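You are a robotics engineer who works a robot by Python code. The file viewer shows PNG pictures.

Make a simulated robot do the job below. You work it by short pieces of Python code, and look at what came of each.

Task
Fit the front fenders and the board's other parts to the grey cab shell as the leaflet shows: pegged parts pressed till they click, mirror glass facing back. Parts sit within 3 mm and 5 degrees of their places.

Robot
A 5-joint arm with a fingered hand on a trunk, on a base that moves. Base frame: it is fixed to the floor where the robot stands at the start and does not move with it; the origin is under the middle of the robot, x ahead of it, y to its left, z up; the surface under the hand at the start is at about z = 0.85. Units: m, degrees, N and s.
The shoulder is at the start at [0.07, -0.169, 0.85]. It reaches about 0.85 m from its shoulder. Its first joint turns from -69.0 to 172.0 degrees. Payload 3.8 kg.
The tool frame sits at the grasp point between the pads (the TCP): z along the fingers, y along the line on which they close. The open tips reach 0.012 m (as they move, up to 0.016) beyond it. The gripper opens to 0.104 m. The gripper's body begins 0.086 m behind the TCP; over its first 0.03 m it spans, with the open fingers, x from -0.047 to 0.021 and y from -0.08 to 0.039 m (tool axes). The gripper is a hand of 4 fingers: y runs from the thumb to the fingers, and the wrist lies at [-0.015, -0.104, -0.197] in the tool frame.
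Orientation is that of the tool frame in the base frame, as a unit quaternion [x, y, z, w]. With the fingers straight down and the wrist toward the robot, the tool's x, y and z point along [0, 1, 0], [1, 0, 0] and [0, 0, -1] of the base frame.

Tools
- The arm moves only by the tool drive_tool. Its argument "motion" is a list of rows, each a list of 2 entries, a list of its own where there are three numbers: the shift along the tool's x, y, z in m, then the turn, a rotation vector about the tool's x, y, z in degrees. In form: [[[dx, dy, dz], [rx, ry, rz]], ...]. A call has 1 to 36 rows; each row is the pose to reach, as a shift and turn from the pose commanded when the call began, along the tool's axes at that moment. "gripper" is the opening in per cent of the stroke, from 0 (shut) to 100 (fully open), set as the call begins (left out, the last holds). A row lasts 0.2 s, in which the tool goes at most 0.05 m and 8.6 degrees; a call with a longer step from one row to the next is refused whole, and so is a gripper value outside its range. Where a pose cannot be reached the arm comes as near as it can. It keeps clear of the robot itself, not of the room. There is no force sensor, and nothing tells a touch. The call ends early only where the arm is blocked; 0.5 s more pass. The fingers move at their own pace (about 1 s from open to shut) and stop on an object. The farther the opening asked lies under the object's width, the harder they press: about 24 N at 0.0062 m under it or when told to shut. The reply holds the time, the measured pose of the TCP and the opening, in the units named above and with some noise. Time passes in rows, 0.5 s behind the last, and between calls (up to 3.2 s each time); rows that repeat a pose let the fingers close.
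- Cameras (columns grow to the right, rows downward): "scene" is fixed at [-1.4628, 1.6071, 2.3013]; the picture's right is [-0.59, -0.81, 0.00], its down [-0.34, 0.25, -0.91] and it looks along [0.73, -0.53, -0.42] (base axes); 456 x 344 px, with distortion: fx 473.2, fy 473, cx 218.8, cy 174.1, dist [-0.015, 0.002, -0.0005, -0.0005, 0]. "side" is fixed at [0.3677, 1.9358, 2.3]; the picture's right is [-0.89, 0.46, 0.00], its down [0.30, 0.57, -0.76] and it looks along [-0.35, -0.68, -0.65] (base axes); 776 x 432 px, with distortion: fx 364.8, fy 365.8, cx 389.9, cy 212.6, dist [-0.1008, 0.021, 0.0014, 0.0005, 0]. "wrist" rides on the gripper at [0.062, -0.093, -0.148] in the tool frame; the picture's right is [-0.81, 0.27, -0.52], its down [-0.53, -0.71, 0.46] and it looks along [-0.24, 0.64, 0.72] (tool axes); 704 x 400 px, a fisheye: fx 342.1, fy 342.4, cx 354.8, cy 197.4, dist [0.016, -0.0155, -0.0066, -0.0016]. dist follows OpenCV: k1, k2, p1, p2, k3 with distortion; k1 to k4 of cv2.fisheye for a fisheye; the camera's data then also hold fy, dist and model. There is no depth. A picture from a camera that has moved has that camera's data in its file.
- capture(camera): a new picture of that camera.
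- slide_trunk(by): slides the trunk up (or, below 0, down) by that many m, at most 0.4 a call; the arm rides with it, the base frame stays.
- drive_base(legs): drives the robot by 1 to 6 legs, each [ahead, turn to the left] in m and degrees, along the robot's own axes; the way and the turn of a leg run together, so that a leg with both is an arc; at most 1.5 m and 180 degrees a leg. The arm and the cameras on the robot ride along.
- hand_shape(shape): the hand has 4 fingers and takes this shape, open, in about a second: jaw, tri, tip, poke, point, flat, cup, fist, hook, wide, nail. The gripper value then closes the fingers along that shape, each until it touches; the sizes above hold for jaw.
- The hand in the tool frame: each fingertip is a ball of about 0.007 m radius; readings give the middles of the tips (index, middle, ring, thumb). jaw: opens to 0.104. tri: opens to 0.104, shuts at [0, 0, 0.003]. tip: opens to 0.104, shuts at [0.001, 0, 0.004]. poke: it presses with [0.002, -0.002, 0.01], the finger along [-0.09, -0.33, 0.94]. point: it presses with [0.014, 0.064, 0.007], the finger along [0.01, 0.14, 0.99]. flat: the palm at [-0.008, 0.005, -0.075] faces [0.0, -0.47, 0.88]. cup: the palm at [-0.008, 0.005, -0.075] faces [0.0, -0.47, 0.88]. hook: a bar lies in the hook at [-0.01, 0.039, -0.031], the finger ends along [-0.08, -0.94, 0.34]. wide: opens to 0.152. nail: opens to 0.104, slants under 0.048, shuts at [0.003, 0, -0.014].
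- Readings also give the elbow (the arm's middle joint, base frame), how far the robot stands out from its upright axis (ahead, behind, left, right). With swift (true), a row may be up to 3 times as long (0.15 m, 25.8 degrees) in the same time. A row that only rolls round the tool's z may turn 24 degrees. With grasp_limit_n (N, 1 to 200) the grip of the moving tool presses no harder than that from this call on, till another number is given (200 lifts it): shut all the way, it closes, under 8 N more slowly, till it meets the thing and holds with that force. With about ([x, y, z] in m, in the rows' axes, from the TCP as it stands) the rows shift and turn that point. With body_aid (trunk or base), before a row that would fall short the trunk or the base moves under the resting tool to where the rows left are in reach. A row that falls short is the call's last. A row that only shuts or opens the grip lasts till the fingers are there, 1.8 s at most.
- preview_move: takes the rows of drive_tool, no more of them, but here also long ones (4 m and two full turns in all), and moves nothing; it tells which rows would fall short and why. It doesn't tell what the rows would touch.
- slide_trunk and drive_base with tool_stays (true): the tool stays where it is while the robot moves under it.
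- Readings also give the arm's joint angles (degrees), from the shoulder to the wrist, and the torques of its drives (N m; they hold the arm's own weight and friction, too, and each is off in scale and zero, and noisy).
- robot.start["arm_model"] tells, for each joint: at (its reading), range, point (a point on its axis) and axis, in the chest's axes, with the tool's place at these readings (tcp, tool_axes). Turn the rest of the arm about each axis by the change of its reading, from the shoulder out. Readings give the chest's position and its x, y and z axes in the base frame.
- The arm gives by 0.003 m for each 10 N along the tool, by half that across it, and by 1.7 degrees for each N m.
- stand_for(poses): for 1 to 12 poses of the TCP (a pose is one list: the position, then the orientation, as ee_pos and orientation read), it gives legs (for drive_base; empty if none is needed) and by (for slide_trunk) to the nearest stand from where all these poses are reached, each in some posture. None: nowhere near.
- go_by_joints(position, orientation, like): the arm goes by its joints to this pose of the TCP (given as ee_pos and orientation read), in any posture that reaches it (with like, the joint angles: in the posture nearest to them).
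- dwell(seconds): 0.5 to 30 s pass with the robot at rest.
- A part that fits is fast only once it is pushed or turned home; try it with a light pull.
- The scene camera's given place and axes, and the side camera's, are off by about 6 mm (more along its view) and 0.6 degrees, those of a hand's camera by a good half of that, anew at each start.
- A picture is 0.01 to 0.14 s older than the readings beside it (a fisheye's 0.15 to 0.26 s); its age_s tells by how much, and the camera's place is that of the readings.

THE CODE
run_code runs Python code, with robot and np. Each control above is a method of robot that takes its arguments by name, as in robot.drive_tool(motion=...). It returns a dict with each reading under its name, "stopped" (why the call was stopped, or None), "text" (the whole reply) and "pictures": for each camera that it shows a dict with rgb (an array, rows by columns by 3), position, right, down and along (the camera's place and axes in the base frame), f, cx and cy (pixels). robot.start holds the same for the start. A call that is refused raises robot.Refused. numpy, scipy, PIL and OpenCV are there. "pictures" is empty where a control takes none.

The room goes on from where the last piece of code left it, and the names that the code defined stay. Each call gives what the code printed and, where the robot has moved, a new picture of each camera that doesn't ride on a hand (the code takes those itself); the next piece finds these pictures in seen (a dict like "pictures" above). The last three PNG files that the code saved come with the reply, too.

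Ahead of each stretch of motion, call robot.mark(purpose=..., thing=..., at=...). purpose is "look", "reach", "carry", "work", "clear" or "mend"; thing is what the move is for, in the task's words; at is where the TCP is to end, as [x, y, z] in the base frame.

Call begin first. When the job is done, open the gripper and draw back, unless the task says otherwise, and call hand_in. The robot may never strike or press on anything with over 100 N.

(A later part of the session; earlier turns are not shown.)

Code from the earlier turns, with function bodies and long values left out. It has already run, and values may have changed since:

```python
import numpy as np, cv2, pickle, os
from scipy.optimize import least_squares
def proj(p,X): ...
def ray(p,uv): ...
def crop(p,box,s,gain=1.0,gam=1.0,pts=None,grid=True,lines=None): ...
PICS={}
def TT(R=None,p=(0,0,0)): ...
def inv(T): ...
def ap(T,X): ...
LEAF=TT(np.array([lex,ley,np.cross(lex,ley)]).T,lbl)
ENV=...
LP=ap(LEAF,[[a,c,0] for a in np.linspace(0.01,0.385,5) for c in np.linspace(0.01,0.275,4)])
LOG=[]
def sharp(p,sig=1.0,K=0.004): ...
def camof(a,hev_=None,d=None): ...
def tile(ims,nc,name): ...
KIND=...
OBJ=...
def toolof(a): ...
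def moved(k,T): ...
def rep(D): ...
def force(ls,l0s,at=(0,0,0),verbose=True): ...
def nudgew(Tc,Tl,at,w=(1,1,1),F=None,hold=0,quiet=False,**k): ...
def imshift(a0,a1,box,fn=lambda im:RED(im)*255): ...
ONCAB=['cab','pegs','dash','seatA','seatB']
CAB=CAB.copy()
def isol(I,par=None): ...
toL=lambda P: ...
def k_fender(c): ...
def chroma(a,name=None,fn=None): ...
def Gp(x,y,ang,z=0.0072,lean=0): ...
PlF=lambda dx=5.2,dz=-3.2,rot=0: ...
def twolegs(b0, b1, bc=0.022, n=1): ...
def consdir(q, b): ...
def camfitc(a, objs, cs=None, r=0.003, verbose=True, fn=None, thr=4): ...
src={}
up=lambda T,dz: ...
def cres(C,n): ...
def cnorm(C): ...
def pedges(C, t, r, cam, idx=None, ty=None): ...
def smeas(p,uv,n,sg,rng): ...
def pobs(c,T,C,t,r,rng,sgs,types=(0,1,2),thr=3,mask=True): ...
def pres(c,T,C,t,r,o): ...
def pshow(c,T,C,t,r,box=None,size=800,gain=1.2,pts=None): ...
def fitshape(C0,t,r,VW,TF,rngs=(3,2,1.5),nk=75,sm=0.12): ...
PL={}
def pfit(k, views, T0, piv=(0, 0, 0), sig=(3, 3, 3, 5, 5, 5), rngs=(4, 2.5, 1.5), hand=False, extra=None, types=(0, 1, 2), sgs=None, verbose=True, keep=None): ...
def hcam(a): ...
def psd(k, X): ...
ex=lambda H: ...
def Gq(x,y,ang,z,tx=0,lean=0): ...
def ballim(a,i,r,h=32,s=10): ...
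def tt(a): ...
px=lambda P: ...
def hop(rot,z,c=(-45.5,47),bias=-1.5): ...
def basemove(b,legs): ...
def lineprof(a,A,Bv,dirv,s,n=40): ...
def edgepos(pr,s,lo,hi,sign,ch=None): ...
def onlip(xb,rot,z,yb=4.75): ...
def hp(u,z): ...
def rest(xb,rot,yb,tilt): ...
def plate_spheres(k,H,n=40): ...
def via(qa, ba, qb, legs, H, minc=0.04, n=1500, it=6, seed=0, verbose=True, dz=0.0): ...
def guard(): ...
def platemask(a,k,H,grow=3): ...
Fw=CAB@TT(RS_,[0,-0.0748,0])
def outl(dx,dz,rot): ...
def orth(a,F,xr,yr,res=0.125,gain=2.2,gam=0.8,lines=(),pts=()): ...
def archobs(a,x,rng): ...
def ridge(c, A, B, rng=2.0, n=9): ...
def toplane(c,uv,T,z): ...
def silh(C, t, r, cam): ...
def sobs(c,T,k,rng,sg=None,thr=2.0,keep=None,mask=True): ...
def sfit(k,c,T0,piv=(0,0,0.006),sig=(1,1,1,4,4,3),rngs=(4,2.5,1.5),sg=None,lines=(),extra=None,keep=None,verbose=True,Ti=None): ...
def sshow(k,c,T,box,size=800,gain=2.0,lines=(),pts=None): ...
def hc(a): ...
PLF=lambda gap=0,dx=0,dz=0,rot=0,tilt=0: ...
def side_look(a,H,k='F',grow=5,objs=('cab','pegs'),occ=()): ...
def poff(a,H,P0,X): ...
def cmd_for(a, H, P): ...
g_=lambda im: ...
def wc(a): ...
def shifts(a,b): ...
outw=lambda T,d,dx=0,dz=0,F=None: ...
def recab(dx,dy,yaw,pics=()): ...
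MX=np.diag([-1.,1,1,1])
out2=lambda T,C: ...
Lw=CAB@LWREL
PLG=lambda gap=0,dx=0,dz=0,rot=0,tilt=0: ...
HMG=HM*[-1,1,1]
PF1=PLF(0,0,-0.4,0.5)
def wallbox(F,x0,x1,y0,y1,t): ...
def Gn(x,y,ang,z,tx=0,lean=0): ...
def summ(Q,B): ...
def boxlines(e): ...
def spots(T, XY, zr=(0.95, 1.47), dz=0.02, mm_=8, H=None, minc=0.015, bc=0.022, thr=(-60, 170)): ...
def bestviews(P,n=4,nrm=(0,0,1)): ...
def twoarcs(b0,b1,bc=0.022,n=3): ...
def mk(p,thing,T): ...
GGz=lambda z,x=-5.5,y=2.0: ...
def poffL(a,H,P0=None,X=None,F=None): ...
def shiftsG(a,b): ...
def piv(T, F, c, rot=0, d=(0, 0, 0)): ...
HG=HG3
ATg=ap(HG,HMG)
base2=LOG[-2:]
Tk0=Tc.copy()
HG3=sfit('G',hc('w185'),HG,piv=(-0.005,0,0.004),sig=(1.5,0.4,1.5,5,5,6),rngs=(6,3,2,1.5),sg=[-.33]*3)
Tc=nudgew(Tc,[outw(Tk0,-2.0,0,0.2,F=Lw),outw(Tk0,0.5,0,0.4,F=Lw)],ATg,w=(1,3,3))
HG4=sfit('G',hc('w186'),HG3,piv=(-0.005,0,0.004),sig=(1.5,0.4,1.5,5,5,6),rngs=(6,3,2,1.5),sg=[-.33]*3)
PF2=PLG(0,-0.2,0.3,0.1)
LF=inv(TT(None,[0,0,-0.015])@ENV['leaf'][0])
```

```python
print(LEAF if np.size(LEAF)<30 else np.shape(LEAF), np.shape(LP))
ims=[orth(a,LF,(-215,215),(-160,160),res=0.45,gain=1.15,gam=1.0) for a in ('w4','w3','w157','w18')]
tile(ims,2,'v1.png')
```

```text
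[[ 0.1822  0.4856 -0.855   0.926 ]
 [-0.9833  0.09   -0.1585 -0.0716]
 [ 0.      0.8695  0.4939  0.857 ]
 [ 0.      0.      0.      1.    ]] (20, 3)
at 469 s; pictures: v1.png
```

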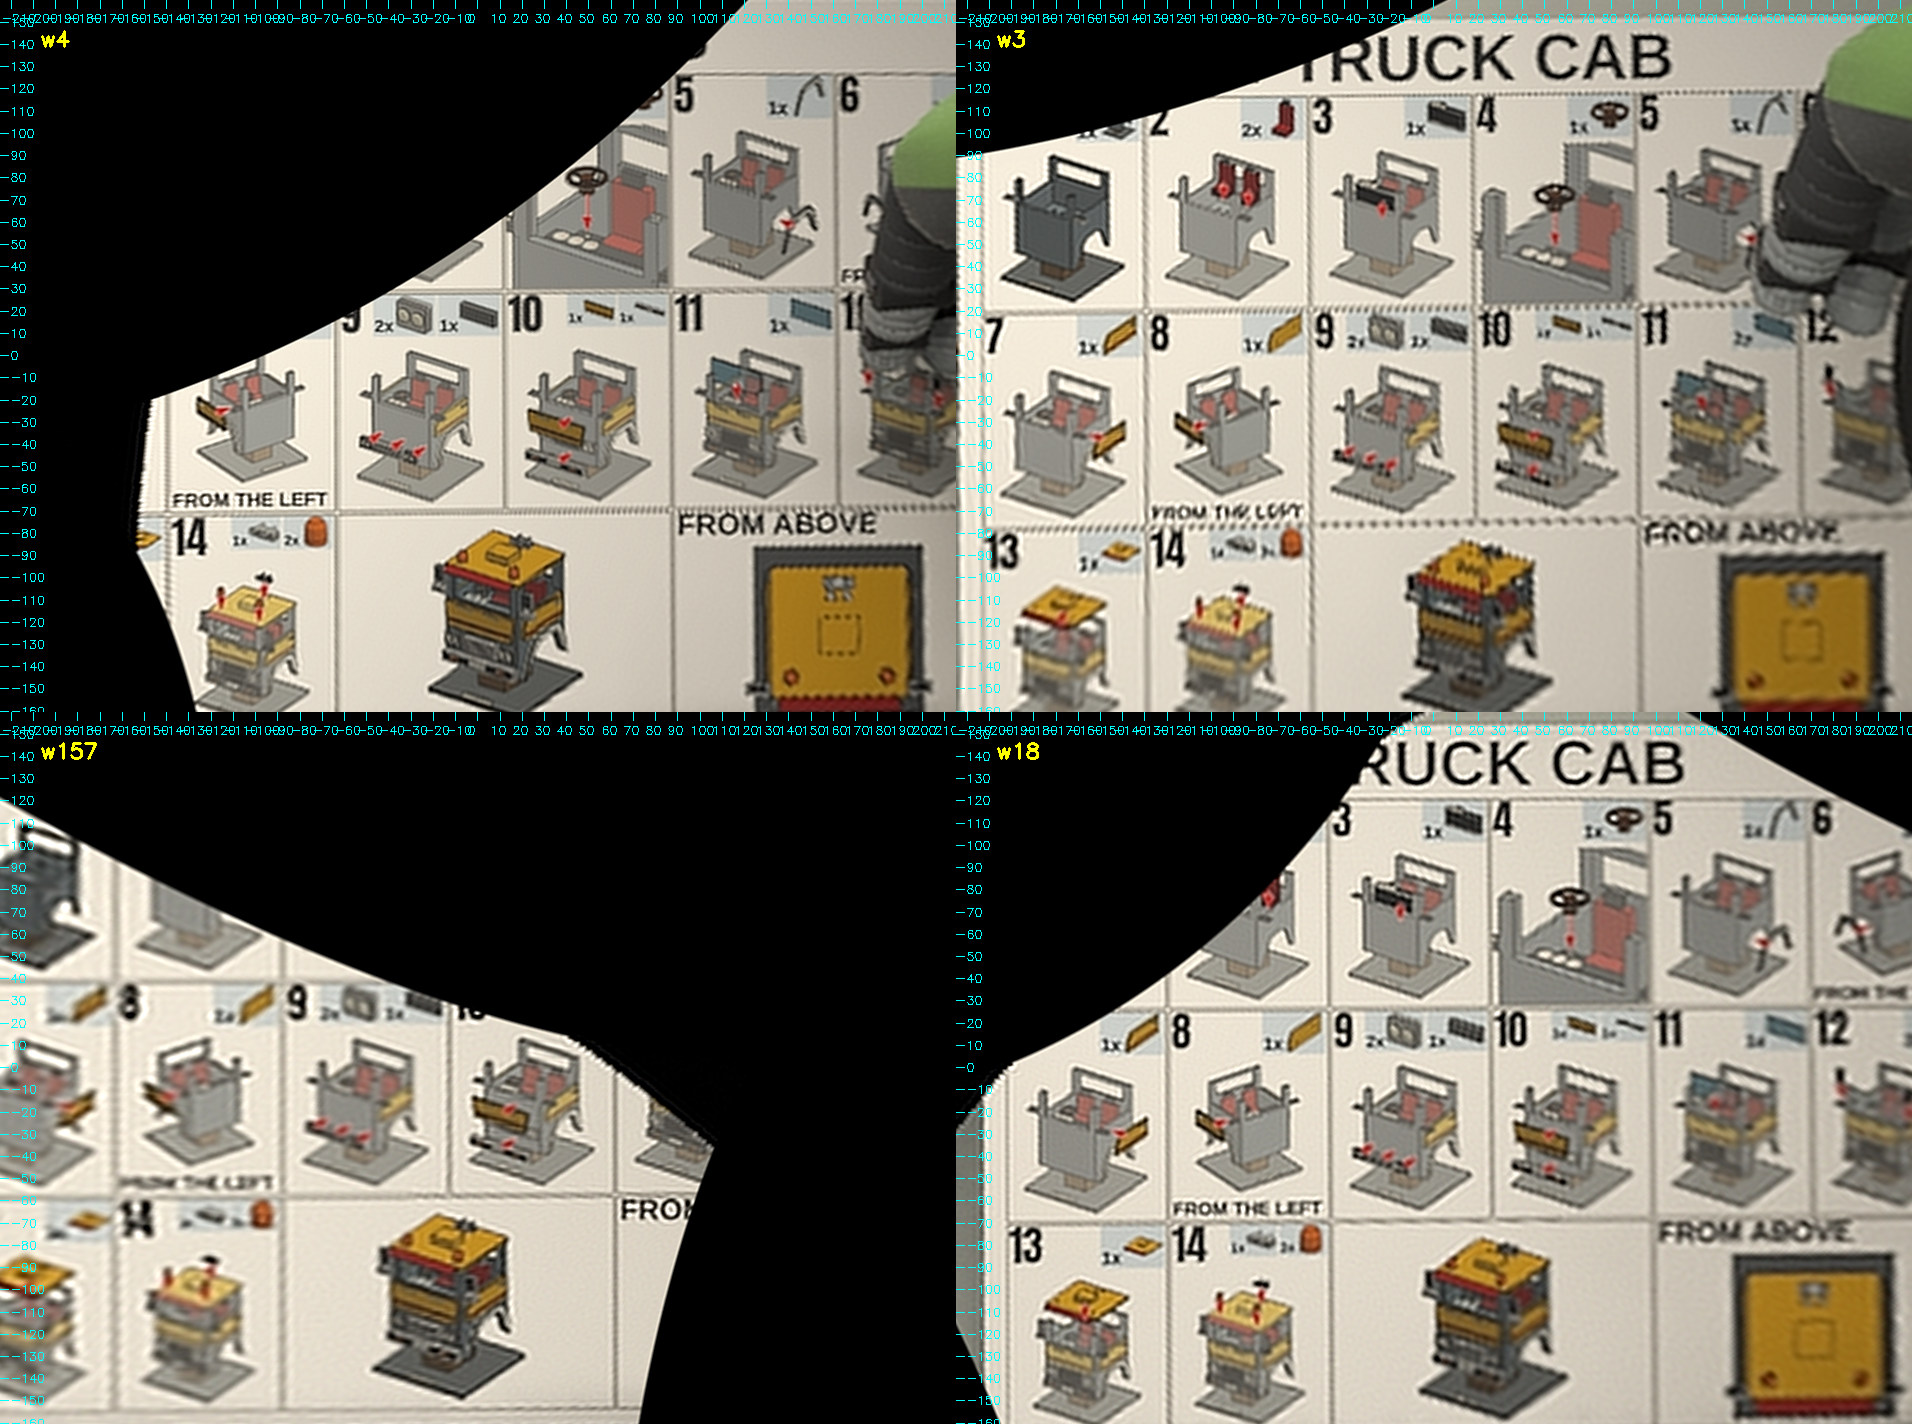

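```python
ims=[orth(a,LEAF,(120,225),(0,105),res=0.11,gain=1.5,gam=0.8) for a in ('w4','w157')]
tile(ims,2,'v1.png')
P_=ap(LEAF,[0.175,0.05,0]); print(P_,bestviews(P_,8,LEAF[:3,2]))
```

```text
[ 0.9822 -0.2392  0.9005] [(np.float64(0.3), 'w4'), (np.float64(0.397), 'w48'), (np.float64(0.398), 'w40'), (np.float64(0.399), 'w49'), (np.float64(0.401), 'w39'), (np.float64(0.401), 'w47'), (np.float64(0.402), 'w31'), (np.float64(0.402), 'w34')]
at 469 s; pictures: v1.png
```

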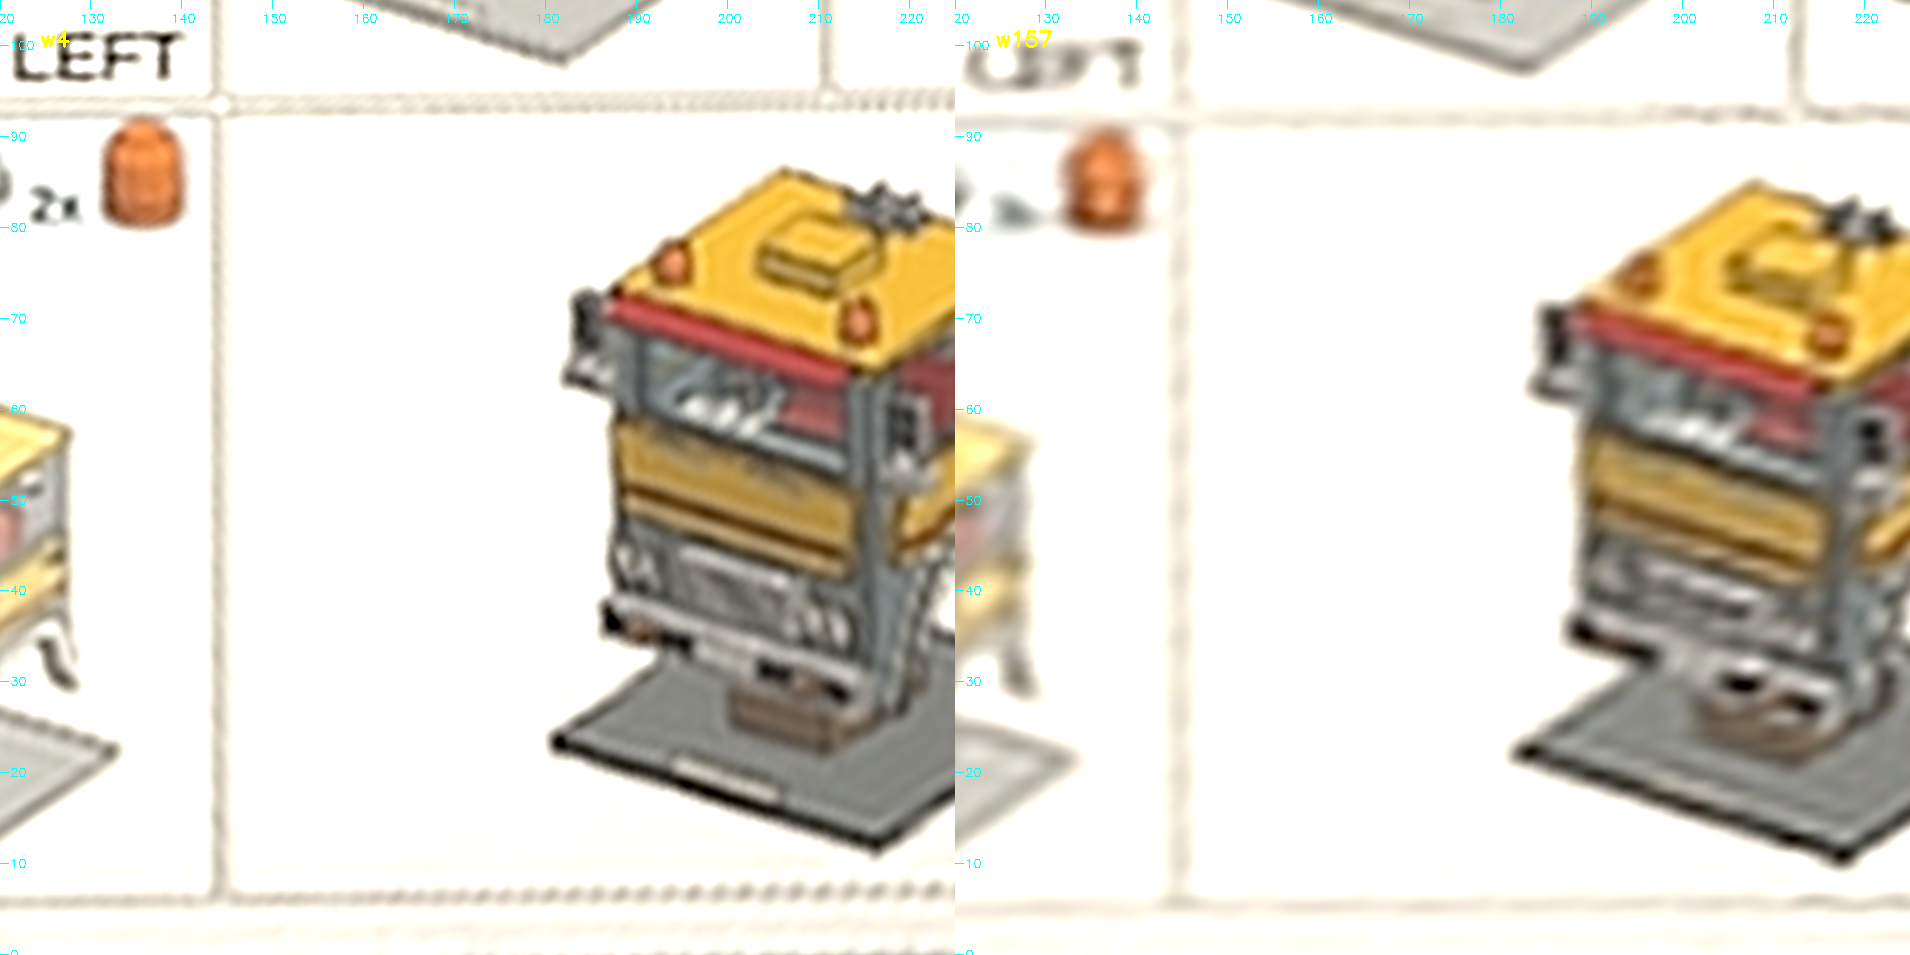

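```python
print({k:round(float(v),1) for k,v in KIND['cab'][1].items()})
for k in ['roof','panel','grille','bumper','hl']: print(k,{kk:round(float(v),1) for kk,v in KIND[k][1].items()})
e_=ENV['c_plate']; print(rep(inv(CAB)@inv(e_[0])),e_[1]); e_=ENV['c_post']; print(rep(inv(CAB)@inv(e_[0])),e_[1])
for n in ['cabK','panelK','doorK','bumperK','grilleK','hlK']:
    try: print(src[n][1])
    except Exception as e: print(n,'?')
tile([orth('w4',LEAF,(170,260),(3,93),res=0.08,gain=1.25,gam=0.9)],1,'v1.png')
```

```text
{'hw': 74.8, 'hl': 69.9, 'ts': 5.9, 'tr': 5.8, 'tf': 9.9, 'zs': 55.8, 'zt': 112.0, 'zb': -63.5, 'rpx': 13.8, 'rpy': 14.7, 'fpx': 13.8, 'fpy': 9.7, 'rib': 5.0, 'r1': 2.9, 'r2': 6.8, 'zw0': 70.0, 'zw1': 102.8, 'bx0': -69.9, 'bx1': -56.1, 'by': 103.6, 'bz0': 59.0, 'bz1': 64.2, 'a0': -53.6, 'a1': -19.3, 'a2': 29.0, 'a3': 60.7, 'zb2': -62.4}
roof {'hl': 71.7, 'hw': 77.2, 't': 7.9, 'bx0': -23.4, 'bx1': 14.5, 'bw': 21.1, 'bh': 22.2, 'vl': 21.1, 'vw': 67.2, 'vz0': 2.5, 'vz1': 7.4}
panel {'wb': 65.8, 'wt': 71.9, 'h': 23.9, 't': 8.0, 'sw': 61.5, 's0': -12.8, 's1': -8.3}
grille {'l': 32.0, 'h': 13.0, 't': 8.0}
bumper {'l': 74.3, 'h': 10.9, 't': 9.9}
hl {'l': 14.7, 'h': 11.7, 't': 8.3}
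(array([  -0. ,   -0. , -121.5]), array([0., 0., 0.])) [0.095  0.095  0.0035]
(array([  5.,  -0., -90.]), array([0., 0., 0.])) [0.035 0.035 0.03 ]
cabK ?
panelK ?
doorK ?
bumperK ?
grilleK ?
hlK ?
at 469 s; pictures: v1.png
```

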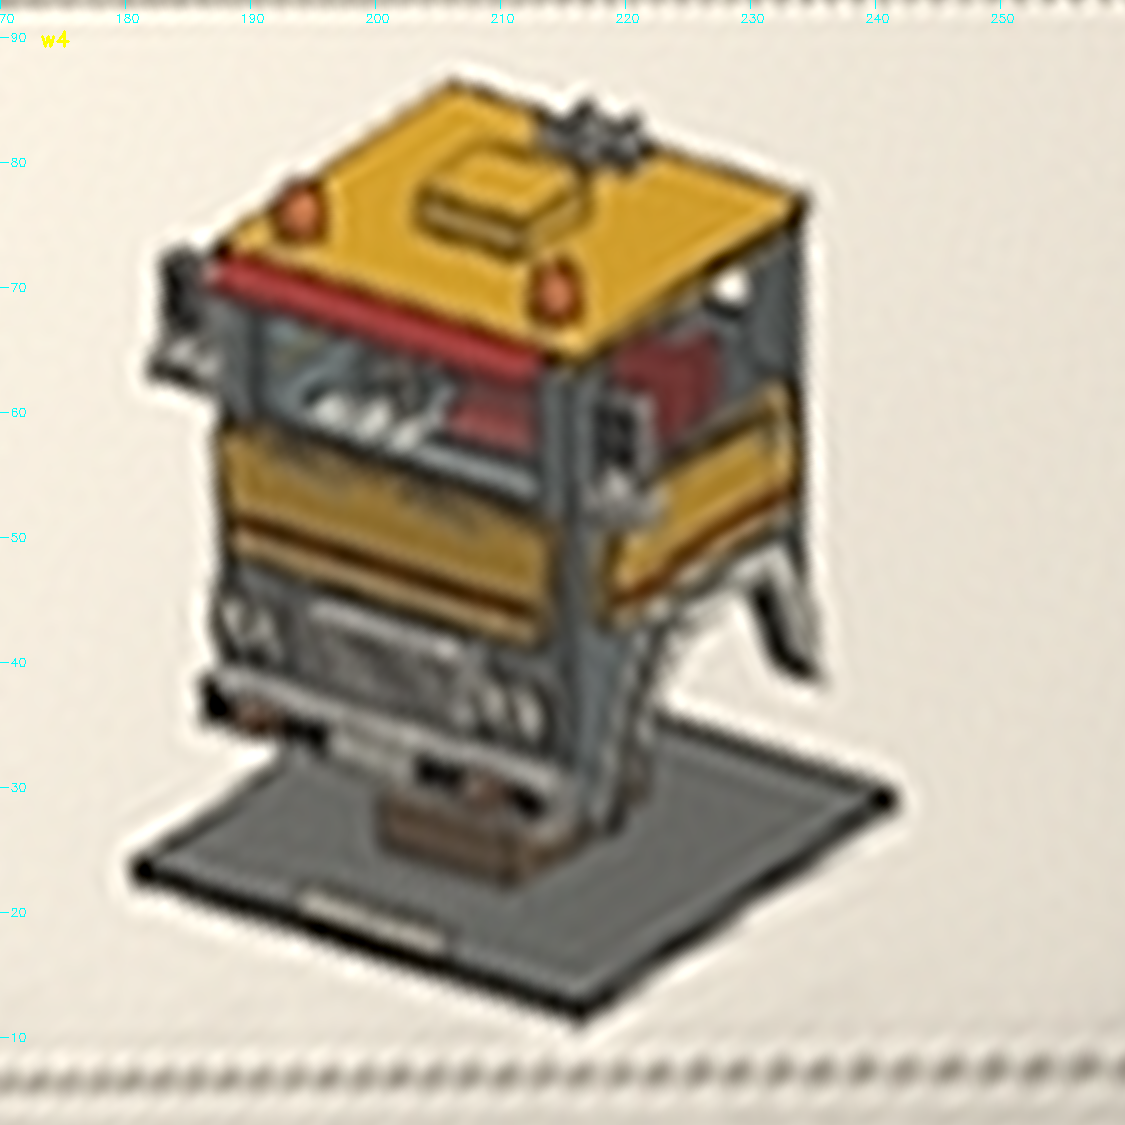

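```python
code='''
from scipy.ndimage import gaussian_filter
def leaf_faces(p):
    F=[]
    def prism(name,P,d,line=True):
        # polygon P (n,3) is the near face; d leads to the far face
        P=np.array(P,float); Q=P+d; n=len(P); v=np.array([-0.82,-0.57,0.5]); c=(P.mean(0)+Q.mean(0))/2
        for i in range(n):
            S=np.array([P[i],P[(i+1)%n],Q[(i+1)%n],Q[i]]); nn=np.cross(S[1]-S[0],np.array(d,float)); nn/=np.linalg.norm(nn)+1e-12
            if nn@(S.mean(0)-c)<0: nn=-nn
            if nn@v>0.02: F.append((name+'xyz'[int(np.argmax(np.abs(nn)))],S,line))
        F.append((name+'xyz'[int(np.argmax(np.abs(d)))],P,line))
    def bx3(name,x0,x1,y0,y1,z0,z1): prism(name,[(x0,y0,z1),(x1,y0,z1),(x1,y1,z1),(x0,y1,z1)],(0,0,z0-z1))
    bx3('pl',-p['plx'],p['plx'],-p['ply'],p['ply'],p['plz']-p['plt'],p['plz'])
    bx3('post',p['ptx']-p['pth'],p['ptx']+p['pth'],-p['pth'],p['pth'],p['plz'],-6)
    bx3('brk',-69.9,-56.1,70,103.6,59,64.2)
    CF=ap(inv(CAB)@PF1,np.c_[PL['F'][0][::3],np.zeros(100)]/1000)*1000
    F.append(('caby',np.array([(-69.9,-74.8,-63.5),(-53.6,-74.8,-63.5),(-24,-74.8,-15),(-10,-74.8,-9),(29,-74.8,-8),(60.7,-74.8,-62.4),(69.9,-74.8,-62.4),(69.9,-74.8,112),(-69.9,-74.8,112)]),True))
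    F.append(('cabx',np.array([(-69.9,-74.8,-63.5),(-69.9,74.8,-63.5),(-69.9,74.8,112),(-69.9,-74.8,112)]),True))
    for k in np.linspace(0,8.7,6): F.append(('fen_s',CF+[0,-k,0],k==0))
    F.append(('fen',CF+[0,-8.7,0],True))
    x,z=p['dx'],p['dz']; y=-83.0
    prism('door',[(x+a,y,z+b) for a,b in [(-58.1,-21.94),(58.1,-21.94),(58.1,21.94),(-43.5,21.94),(-58.1,1.6)]],(0,8.2,0))
    F.append(('dstripe',np.array([(x+a,y-0.3,z+b) for a,b in [(-51.6,-13.8),(51.6,-13.8),(51.6,-9.1),(-51.6,-9.1)]]),False))
    F.append(('handle',np.array([(x+a,y-3,z+b) for a,b in [(32.5,9.8),(50,9.8),(50,14.5),(32.5,14.5)]]),False))
    z=p['bz']; prism('bump',[(-79.8,a,z+b) for a,b in [(-74.3,-10.9),(74.3,-10.9),(74.3,10.9),(-74.3,10.9)]],(9.9,0,0))
    for nm,a0,a1,h in (('plate',-20,20,6.5),('ind',38,55,4),('ind',-55,-38,4)): F.append((nm,np.array([(-80,a,z+b) for a,b in [(a0,-h),(a1,-h),(a1,h),(a0,h)]]),False))
    for nm,yc,l,h,z in (('hl',56.1,14.7,11.7,p['hz']),('gr',0,32,13,p['gz']),('hl',-56.1,14.7,11.7,p['hz'])):
        prism(nm,[(-78,yc+a,z+b) for a,b in [(-l,-h),(l,-h),(l,h),(-l,h)]],(8.1,0,0))
        if nm=='hl':
            for o in (-7,7): F.append(('lens',np.array([(-79,yc+o+6.3*np.cos(t),z+6.3*np.sin(t)) for t in np.linspace(0,6.28,14)]),False))
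    z=p['pz']; prism('pan',[(-77.9,a,z+b) for a,b in [(-65.8,-23.9),(65.8,-23.9),(71.9,23.9),(-71.9,23.9)]],(8,0,0))
    F.append(('pstripe',np.array([(-78.2,a,z+b) for a,b in [(-61.5,-12.8),(61.5,-12.8),(61.5,-8.3),(-61.5,-8.3)]]),False))
    for a0,a1 in ((5,52),(-55,-8)): F.append(('wiper',np.array([(-79,a,z+b) for a,b in [(a0,13),(a1,17),(a1,20),(a0,16)]]),False))
    x=p['rx']; bx3('roof',x-71.7,x+71.7,-77.2,77.2,112,119.9); bx3('roofb',x-23.4,x+14.5,-21.1,21.1,119.9,134.2)
    F.append(('visor',np.array([(x-71.7,-67.2,119.4),(x-71.7,67.2,119.4),(x-71.7-p['vl'],67.2,p['vz']),(x-71.7-p['vl'],-67.2,p['vz'])]),True))
    return F
def leaf_uv(p,X):
    a,e=np.radians([p['az'],p['el']]); R=np.array([[np.sin(a),-np.cos(a),0],[np.cos(a)*np.sin(e),np.sin(a)*np.sin(e),np.cos(e)]]); uv=np.asarray(X,float)@R.T*p['s']/1000
    return uv@np.array([[1+p['asp']/1000,p['sh1']/1000],[p['sh2']/1000,1]])+[p['u']/4,p['v']/4]
def leaf_render(p,names,box=(172,250,5,93),res=0.08):
    W_,H_=int((box[1]-box[0])/res),int((box[3]-box[2])/res); L=np.zeros((H_,W_),np.uint8); px=lambda X:(((leaf_uv(p,X)-[box[0],box[3]])*[1,-1]/res)*16).round().astype(np.int32)
    for n,P,line in leaf_faces(p):
        if n not in names: names.append(n)
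        q=px(P); cv2.fillPoly(L,[q],names.index(n),8,4)
        if line: cv2.polylines(L,[q],True,1,int(p['lw']),8,4)
    return L,px
def leaf_fit(a,p0,free,masks,box=(172,250,5,93),res=0.08,sig=0.95,it=8,step=0.6):
    c=camof(a); cor=proj(c,ap(LEAF,np.array([[box[i],box[j],0] for i in(0,1) for j in(2,3)])/1000)); lo=np.maximum(cor.min(0).astype(int),0); hi=np.minimum(cor.max(0).astype(int)+1,[704,400]); S=5
    U_,V_=np.meshgrid(lo[0]+(np.arange((hi[0]-lo[0])*S)-(S-1)/2)/S,lo[1]+(np.arange((hi[1]-lo[1])*S)-(S-1)/2)/S); X=toplane(c,np.c_[U_.ravel(),V_.ravel()],LEAF,0)[:,:2]
    mx=((X[:,0]-box[0])/res).reshape(U_.shape).astype(np.float32); my=((box[3]-X[:,1])/res).reshape(U_.shape).astype(np.float32); names=['bg','line']; L,px=leaf_render(p0,names,box,res); n=len(names)
    Mk=np.zeros_like(L); Mk[25:-25,25:-25]=1
    for P in masks: cv2.fillPoly(Mk,[(((np.array(P,float)-[box[0],box[3]])*[1,-1]/res)).astype(np.int32)],0)
    ctr=lambda A:A[S//2::S,S//2::S]; ok=ctr(cv2.remap(Mk,mx,my,cv2.INTER_NEAREST))>0; Y=c['rgb'][lo[1]:hi[1],lo[0]:hi[0]][ok].astype(float); uu,vv=ctr(mx)[ok]/1000,ctr(my)[ok]/1000
    def basis(p):
        L,_=leaf_render(p,names,box,res); Lr=cv2.remap(L,mx,my,cv2.INTER_NEAREST); B=np.stack([ctr(cv2.GaussianBlur((Lr==i).astype(np.float32),(0,0),sig*S))[ok] for i in range(n)],1); return np.c_[B,B[:,0]*uu,B[:,0]*vv]
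    p=dict(p0); Wc=np.array([[0.4,0.8,0.6],[0.4,-0.8,0.6],[0.4,0,-1.2]])
    for k in range(it):
        B=basis(p); w=np.ones(len(Y))
        for j in range(3):
            col=np.linalg.solve((B.T*w)@B+0.01*np.eye(B.shape[1]),(B.T*w)@Y+0.01*60); r=((B@col-Y)@Wc); w=1/np.sqrt(1+(r**2).sum(1)/100)
        J=np.stack([(((basis({**p,f:p[f]+step*s})-basis({**p,f:p[f]-step*s}))@col)@Wc).ravel()/(2*step) for f,s in free.items()],1); w3=np.repeat(w,3)
        Pj=np.linalg.solve((B.T*w)@B+0.01*np.eye(B.shape[1]),B.T*w); J=J-np.stack([(B@(Pj@J[:,i].reshape(-1,3))).ravel() for i in range(J.shape[1])],1)
        A=(J.T*w3)@J+np.eye(len(free))*20; d=-np.linalg.solve(A,(J.T*w3)@r.ravel()); d=np.clip(d,-2,2)
        for (f,s),x in zip(free.items(),d): p[f]+=x*s
    sd=np.sqrt(np.diag(np.linalg.inv(A))*np.mean(w3*r.ravel()**2))*2.5
    print(a,'rms %.1f'%np.sqrt(np.mean(w3*r.ravel()**2)),' '.join('%s %.2f(%.2f)'%(f,p[f],x*s) for (f,s),x in zip(free.items(),sd)))
    L,_=leaf_render(p,names,box,res); return p,np.clip(col[:n][L],0,255)*(0.6+0.4*Mk[...,None]),L
'''
open('lib22.py','w').write(code); exec(code)
pl0=dict(az=35,el=27,s=228,u=210.3*4,v=51*4,asp=0,sh1=0,sh2=0,plx=93,ply=95,plz=-119,plt=6,ptx=5,pth=28,dx=0,dz=32,bz=-51,hz=-17,gz=-17,pz=33,rx=0,vl=20,vz=114,lw=5)
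# start from hand-picked points
PT=[((-71.7,77.2,120),(187.5,73.3)),((71.7,77.2,120),(206.3,86.3)),((71.7,-77.2,120),(234.2,77.2)),((-71.7,-77.2,120),(215.6,64.3)),((66,-80,-63),(235.3,38.7)),((-69.9,103.6,61),(182,63.3)),((-69.9,-74.8,-63.5),(215.7,26))]
ks=['az','el','s','u','v']; s=least_squares(lambda x:(leaf_uv({**pl0,**dict(zip(ks,x))},[a for a,b in PT])-[b for a,b in PT]).ravel(),[pl0[k] for k in ks]); pl0.update(zip(ks,s.x)); print(s.x,s.fun.round(1))
LMASK=[[(190,70),(213,63),(213,52.5),(190,59.5)],[(216.5,63),(232,73.5),(231,62.5),(223,56),(223.5,51.5),(216.5,51)],[(212,80),(216,87),(224,85),(223,78)],[(180,66),(181,75),(187,75),(187,66)],[(191,73),(191,79.5),(197,79.5),(197,73)],[(211.5,66.5),(211.5,73),(217,73),(217,66.5)],[(192.5,19.5),(194,22.5),(206.5,19),(205,16)]]
fr=dict(az=0.3,el=0.3,s=1,u=1,v=1,asp=6,sh1=6,sh2=6,plx=1.5,ply=1.5,plz=1.5,plt=1,ptx=2,pth=1.5,dx=1.2,dz=1,bz=1,hz=1,gz=1,pz=1,vl=1.5,vz=1)
pl1,im,L_=leaf_fit('w4',pl0,fr,LMASK)
o_=orth('w4',LEAF,(172,250),(5,93),res=0.08,gain=1.25,gam=0.9); o2=o_.copy(); e=cv2.erode((L_==1).astype(np.uint8),np.ones((4,4),np.uint8))>0; o2[:L_.shape[0],:L_.shape[1]][e[:o2.shape[0],:o2.shape[1]]]=(0,255,255)
tile([o2,np.clip(im*1.25,0,255).astype(np.uint8)],2,'v1.png')
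```

```text
[ 35.3281  27.8745 231.2027 843.8908 202.3397] [-0.7  0.3 -0.3 -0.   0.9 -0.6  0.3 -0.3 -0.4 -0.2  0.1  0.1  0.   0.8]
w4 rms 3.0 az 35.37(0.04) el 27.65(0.03) s 230.97(0.11) u 843.52(0.03) v 203.76(0.06) asp -8.42(0.59) sh1 15.79(0.58) sh2 -4.41(0.47) plx 95.98(0.22) ply 95.45(0.17) plz -117.45(0.20) plt 6.54(0.32) ptx -4.47(0.74) pth 32.01(0.43) dx 1.09(0.19) dz 29.86(0.21) bz -54.22(0.17) hz -20.22(0.39) gz -22.15(0.29) pz 29.27(0.17) vl 18.74(1.19) vz 115.53(0.81)
at 469 s; pictures: v1.png
```

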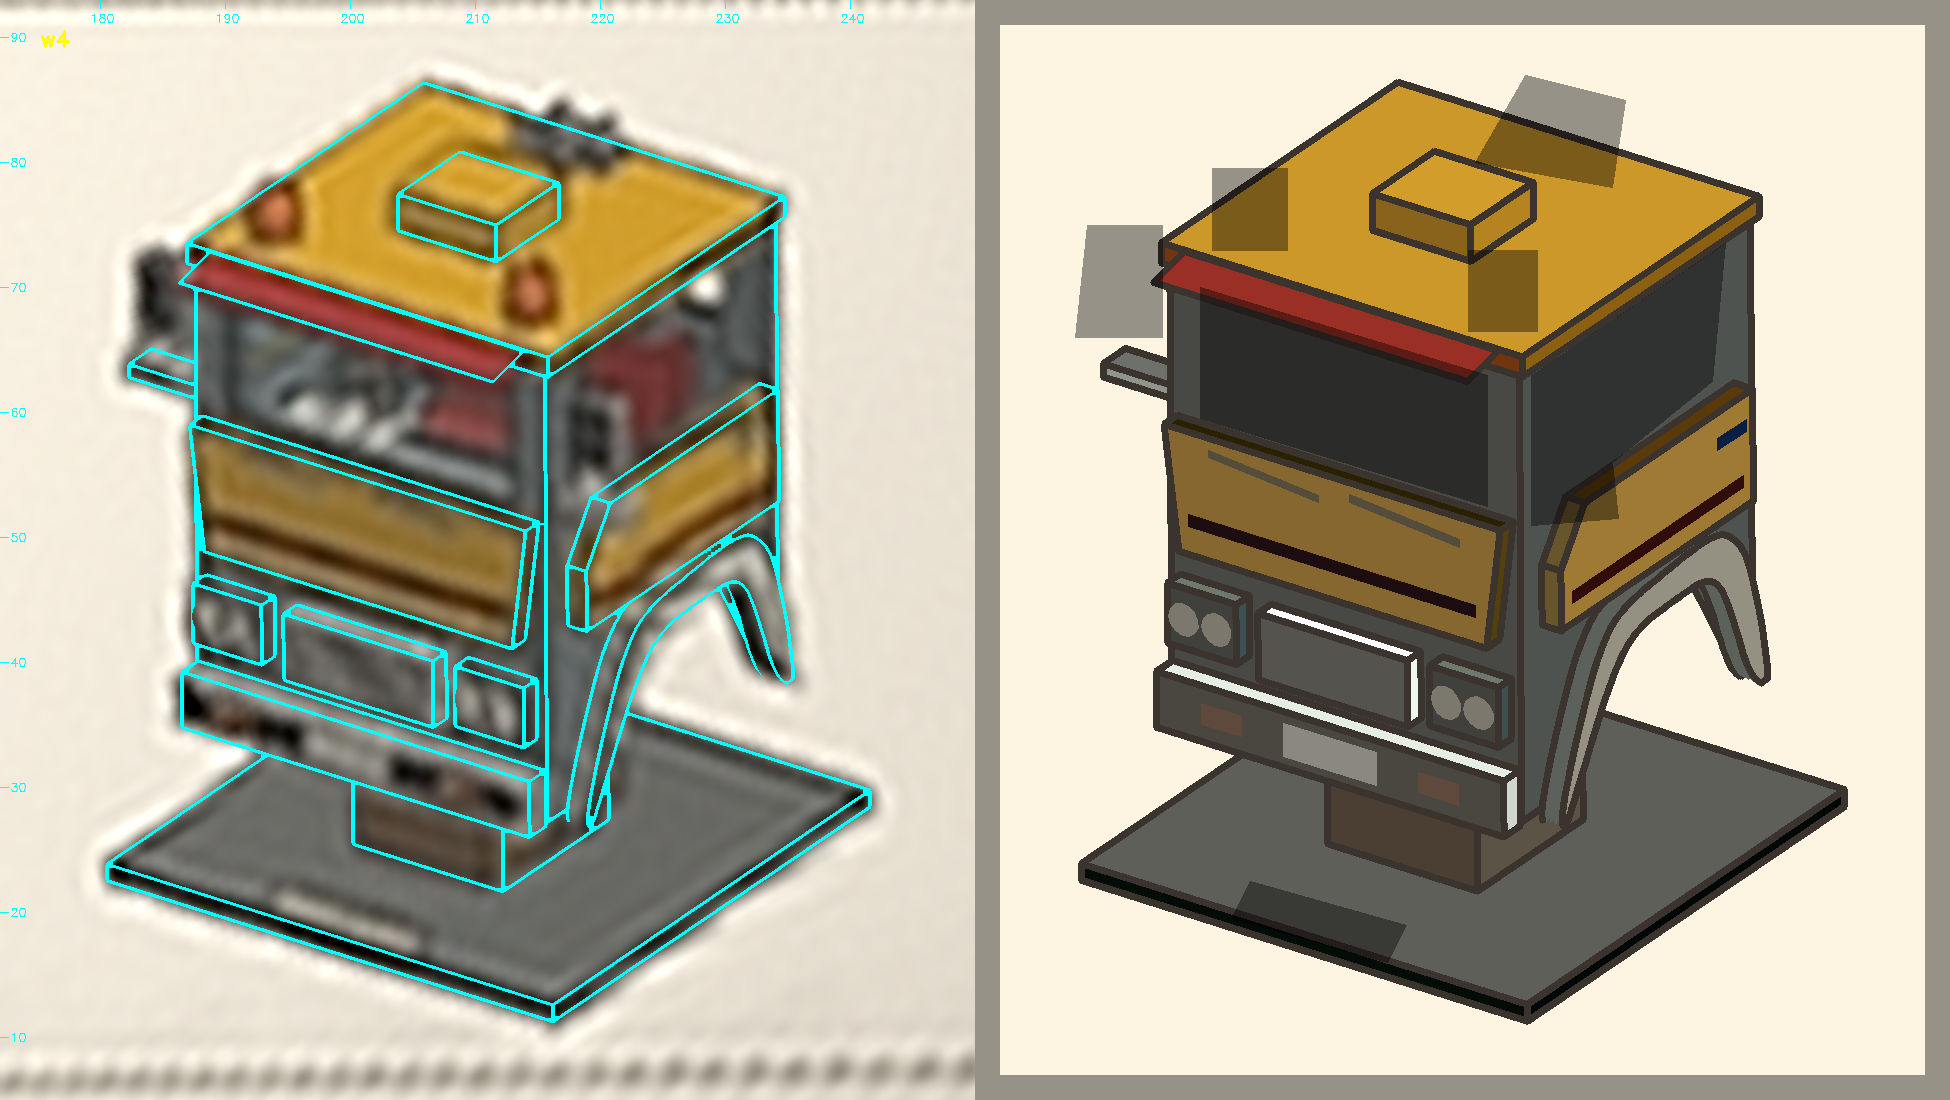

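```python
code2=code.replace("CF=ap(inv(CAB)@PF1,np.c_[PL['F'][0][::3],np.zeros(100)]/1000)*1000","CF=ap(PF1c,np.c_[PL['F'][0][::3],np.zeros(100)]/1000)*1000+[p['fx'],0,p['fz']]")
code2=code2.replace("bx3('roof',x-71.7,x+71.7,-77.2,77.2,112,119.9); bx3('roofb',x-23.4,x+14.5,-21.1,21.1,119.9,134.2)","z=p['rz']; bx3('roof',x-71.7,x+71.7,-77.2,77.2,z+119.9-p['rt'],z+119.9); bx3('roofb',x-23.4,x+14.5,-21.1,21.1,z+119.9,z+134.2)")
code2=code2.replace("(x-71.7,-67.2,119.4),(x-71.7,67.2,119.4)","(x-71.7,-67.2,119.4+z),(x-71.7,67.2,119.4+z)").replace("bx3('brk',-69.9,-56.1,70,103.6,59,64.2)","bx3('brk',-69.9,-56.1,70,103.6,59+p['kz'],64.2+p['kz'])")
open('lib22.py','w').write(code2); exec(code2); PF1c=inv(CAB)@PF1
pl2=dict(pl1,fx=0,fz=0,rz=0,rt=7.9,kz=0)
fr2=dict(fr,rx=1.2,rz=1,rt=1,kz=1); 
for f in ('sh1','asp'): pass
pl3,im,L_=leaf_fit('w4',pl2,fr2,LMASK,it=10)
pl4,im4,L4=leaf_fit('w4',dict(pl3,lw=3),fr2,LMASK,it=8,sig=1.05)
for a in ['w48','w34','w157']:
    p_,_,_=leaf_fit(a,pl3,dict(u=6,v=6),LMASK,it=4,sig=1.5); p_,_,_=leaf_fit(a,p_,fr2,LMASK,it=8)
o_=orth('w4',LEAF,(172,250),(5,93),res=0.08,gain=1.25,gam=0.9); o2=o_.copy(); e=cv2.erode((L_==1).astype(np.uint8),np.ones((4,4),np.uint8))>0; o2[:L_.shape[0],:L_.shape[1]][e[:o2.shape[0],:o2.shape[1]]]=(0,255,255)
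tile([o2,np.clip(im*1.25,0,255).astype(np.uint8)],2,'v1.png')
```

```text
w4 rms 3.0 az 35.44(0.04) el 27.96(0.04) s 229.75(0.15) u 843.35(0.04) v 203.08(0.12) asp 0.21(0.71) sh1 14.98(0.63) sh2 -10.73(0.51) plx 95.85(0.21) ply 94.76(0.14) plz -117.37(0.22) plt 6.99(0.31) ptx -5.63(0.77) pth 31.81(0.47) dx 1.43(0.21) dz 30.87(0.24) bz -54.25(0.20) hz -19.17(0.42) gz -21.45(0.37) pz 30.54(0.20) vl 20.91(1.23) vz 118.69(0.81) rx 2.41(0.16) rz 0.66(0.21) rt 9.17(0.46) kz 3.19(0.28)
w4 rms 3.0 az 35.47(0.04) el 27.97(0.04) s 229.36(0.13) u 843.38(0.04) v 203.35(0.12) asp 1.16(0.66) sh1 15.55(0.64) sh2 -8.09(0.54) plx 96.28(0.23) ply 95.35(0.18) plz -118.14(0.23) plt 6.15(0.36) ptx -5.91(0.72) pth 30.85(0.40) dx 1.35(0.23) dz 30.86(0.27) bz -54.22(0.20) hz -20.15(0.31) gz -21.80(0.40) pz 30.22(0.20) vl 22.44(1.30) vz 117.66(0.85) rx 2.07(0.17) rz 0.63(0.21) rt 9.97(0.54) kz 3.23(0.30)
w48 rms 3.9 u 845.77(0.11) v 202.07(0.11)
w48 rms 3.0 az 35.74(0.05) el 27.67(0.04) s 229.59(0.18) u 845.96(0.06) v 202.72(0.14) asp -4.26(0.85) sh1 16.31(0.72) sh2 -13.29(0.82) plx 96.01(0.23) ply 95.02(0.20) plz -118.60(0.22) plt 5.89(0.25) ptx -4.17(1.09) pth 32.56(0.71) dx 1.76(0.31) dz 29.60(0.32) bz -54.03(0.24) hz -19.13(0.65) gz -22.66(0.47) pz 29.21(0.32) vl 24.11(1.33) vz 118.27(0.90) rx 3.43(0.31) rz -1.83(0.29) rt 9.25(0.80) kz 1.66(0.57)
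w34 rms 4.0 u 848.57(0.11) v 199.22(0.11)
w34 rms 3.0 az 35.64(0.07) el 27.68(0.05) s 229.04(0.19) u 848.83(0.06) v 198.74(0.19) asp -2.32(1.04) sh1 17.86(1.15) sh2 -11.93(0.85) plx 96.24(0.38) ply 95.57(0.29) plz -117.48(0.32) plt 6.46(0.50) ptx -3.64(1.12) pth 32.23(0.75) dx 1.73(0.38) dz 30.66(0.45) bz -52.21(0.31) hz -19.01(0.55) gz -22.77(0.56) pz 30.43(0.39) vl 35.99(1.56) vz 121.18(1.01) rx 2.65(0.31) rz 0.14(0.30) rt 9.31(0.91) kz 5.03(0.57)
w157 rms 4.1 u 849.01(0.12) v 197.94(0.11)
w157 rms 3.1 az 35.50(0.07) el 27.58(0.06) s 231.39(0.23) u 848.99(0.07) v 198.30(0.15) asp -0.82(1.22) sh1 11.15(1.04) sh2 -9.20(0.88) plx 95.42(0.35) ply 95.64(0.25) plz -116.92(0.30) plt 6.89(0.48) ptx -3.71(1.15) pth 32.73(0.69) dx 2.86(0.36) dz 29.49(0.36) bz -52.91(0.28) hz -19.83(0.62) gz -22.17(0.46) pz 29.32(0.37) vl 37.92(1.89) vz 117.78(1.16) rx 2.92(0.33) rz -2.28(0.30) rt 10.63(1.03) kz 5.28(0.70)
at 469 s; pictures: v1.png
```

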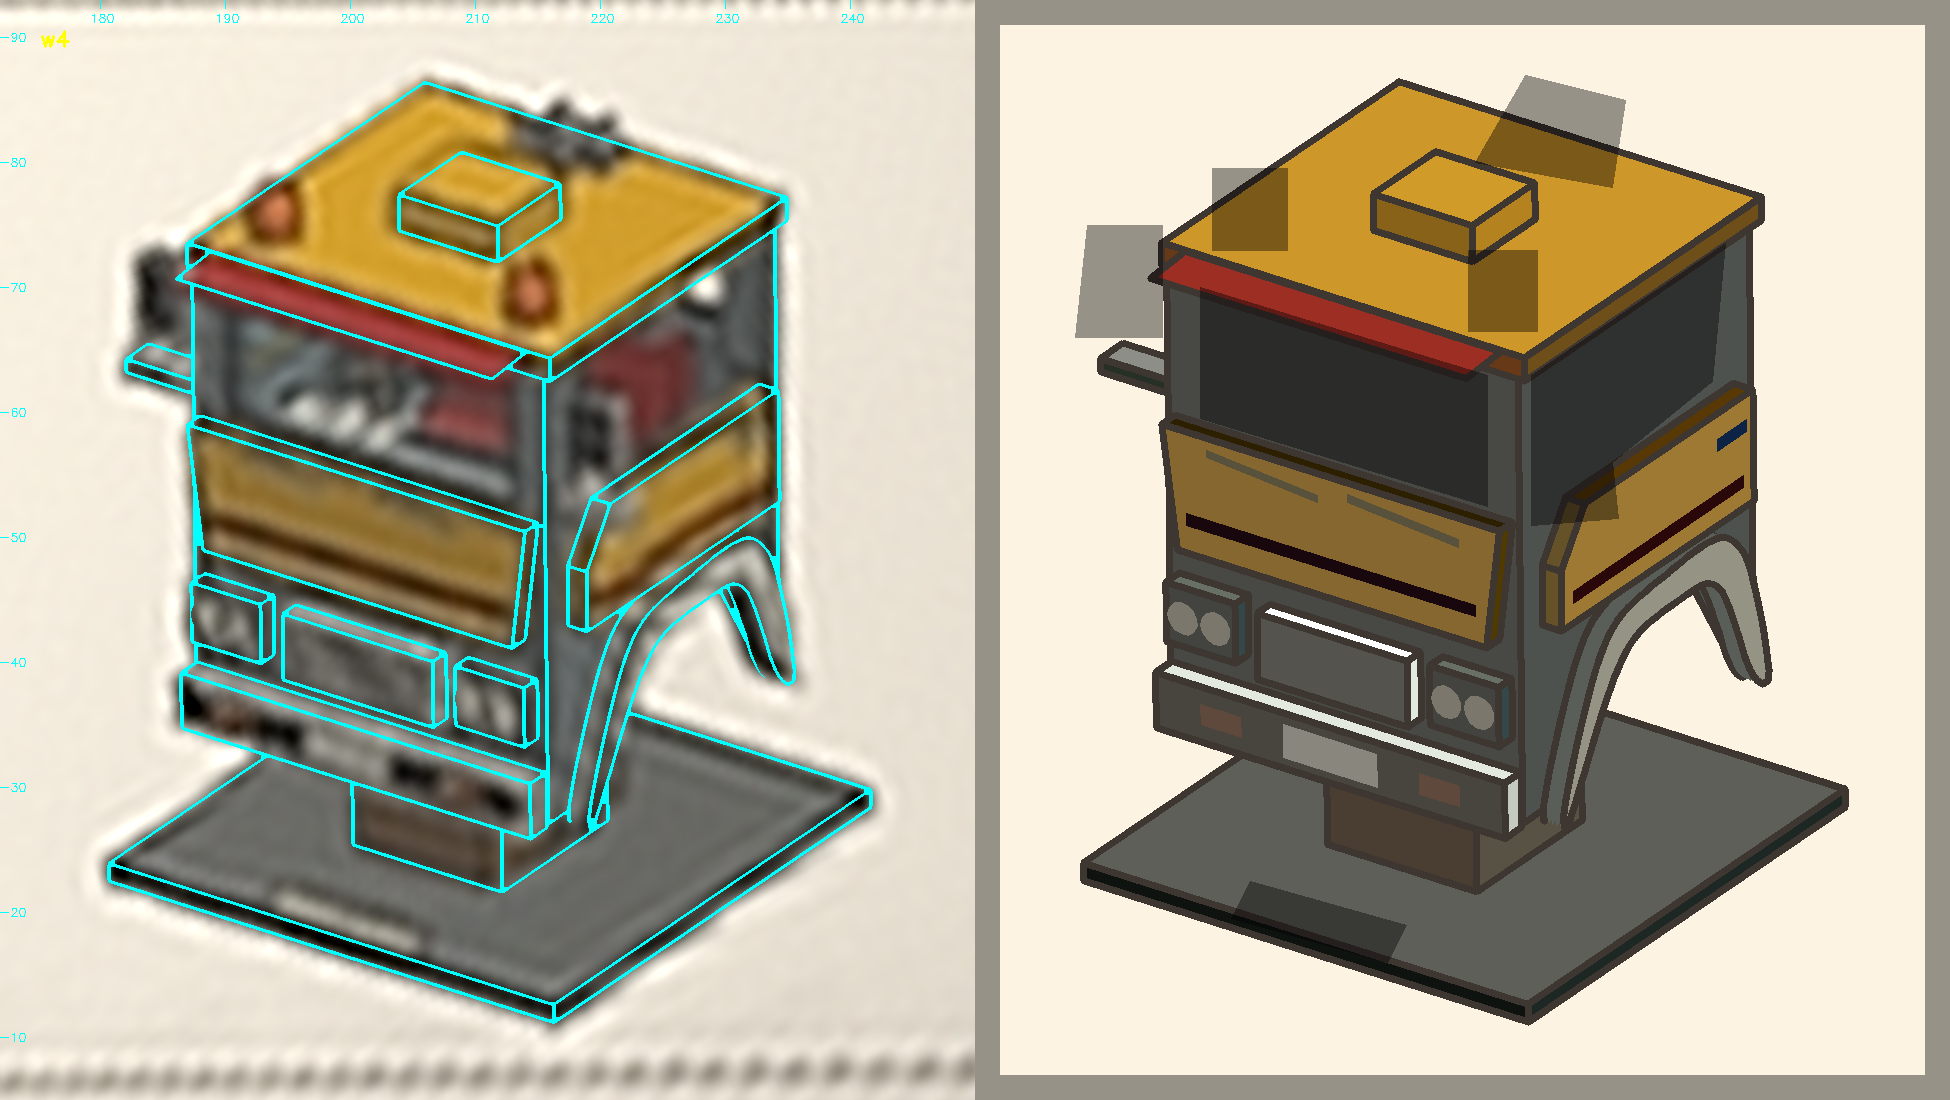

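```python
c=hcam('w174')
def onx(c,uv,x): 
    D=ray(c,np.array([uv],float))[0]; o=c['position']; return ((o+D*(x/1000-o[0])/D[0])*1000).round(1)
for nm,uv,x in [('idx tip',(367.5,212),2.5),('idx ring1',(372,199),2.5),('idx DIP',(383,185),2.5),('idx PIP',(405,150),3),('th tip',(350,271),2),('th IP',(350,303),2),('th MCP',(400,305),0)]: print(nm,onx(c,uv,x))
CFw=ap(inv(Fw)@PF1,np.c_[PL['F'][0],np.zeros(300)]/1000)[:,:2]*1000
for x in (-50,-45,-40,-35,-30,-25,-15,0,15,25,30,35,40,45,50,55):
    k=np.abs(CFw[:,0]-x)<0.8; print(x,CFw[k,1].max().round(1),end=' | ')
print()
for k in ['hl1','panel']: print(k,rep(inv(OBJ['doorR']['T'])@OBJ[k]['T']))
tile([orth('w52',OBJ['doorR']['T']@TT(None,[0,0,0.008]),(-85,85),(-75,60),res=0.18,gain=1.0,gam=1.0),orth('w173',OBJ['doorL']['T']@TT(None,[0,0,0.008]),(-85,85),(-75,60),res=0.18,gain=1.3,gam=1.0)],2,'v1.png')
```

```text
idx tip [  2.5  18.7 -13.6]
idx ring1 [  2.5  28.4 -13.8]
idx DIP [  2.5  33.8 -22.5]
idx PIP [  3.   50.9 -38.2]
th tip [  2.  -19.7 -15.4]
th IP [  2.  -39.8 -26.5]
th MCP [  0.  -48.1 -60.6]
-50 -40.3 | -45 -29.2 | -40 -18.4 | -35 -10.4 | -30 -5.3 | -25 -1.4 | -15 1.7 | 0 3.4 | 15 4.8 | 25 5.3 | 30 5.3 | 35 4.7 | 40 3.7 | 45 0.1 | 50 -4.6 | 55 -12.6 | 
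hl1 (array([-23.98, -49.24,   0.  ]), array([0.  , 0.  , 4.69]))
panel (array([-155.22,  -15.06,    0.  ]), array([0.  , 0.  , 5.69]))
at 469 s; pictures: v1.png
```

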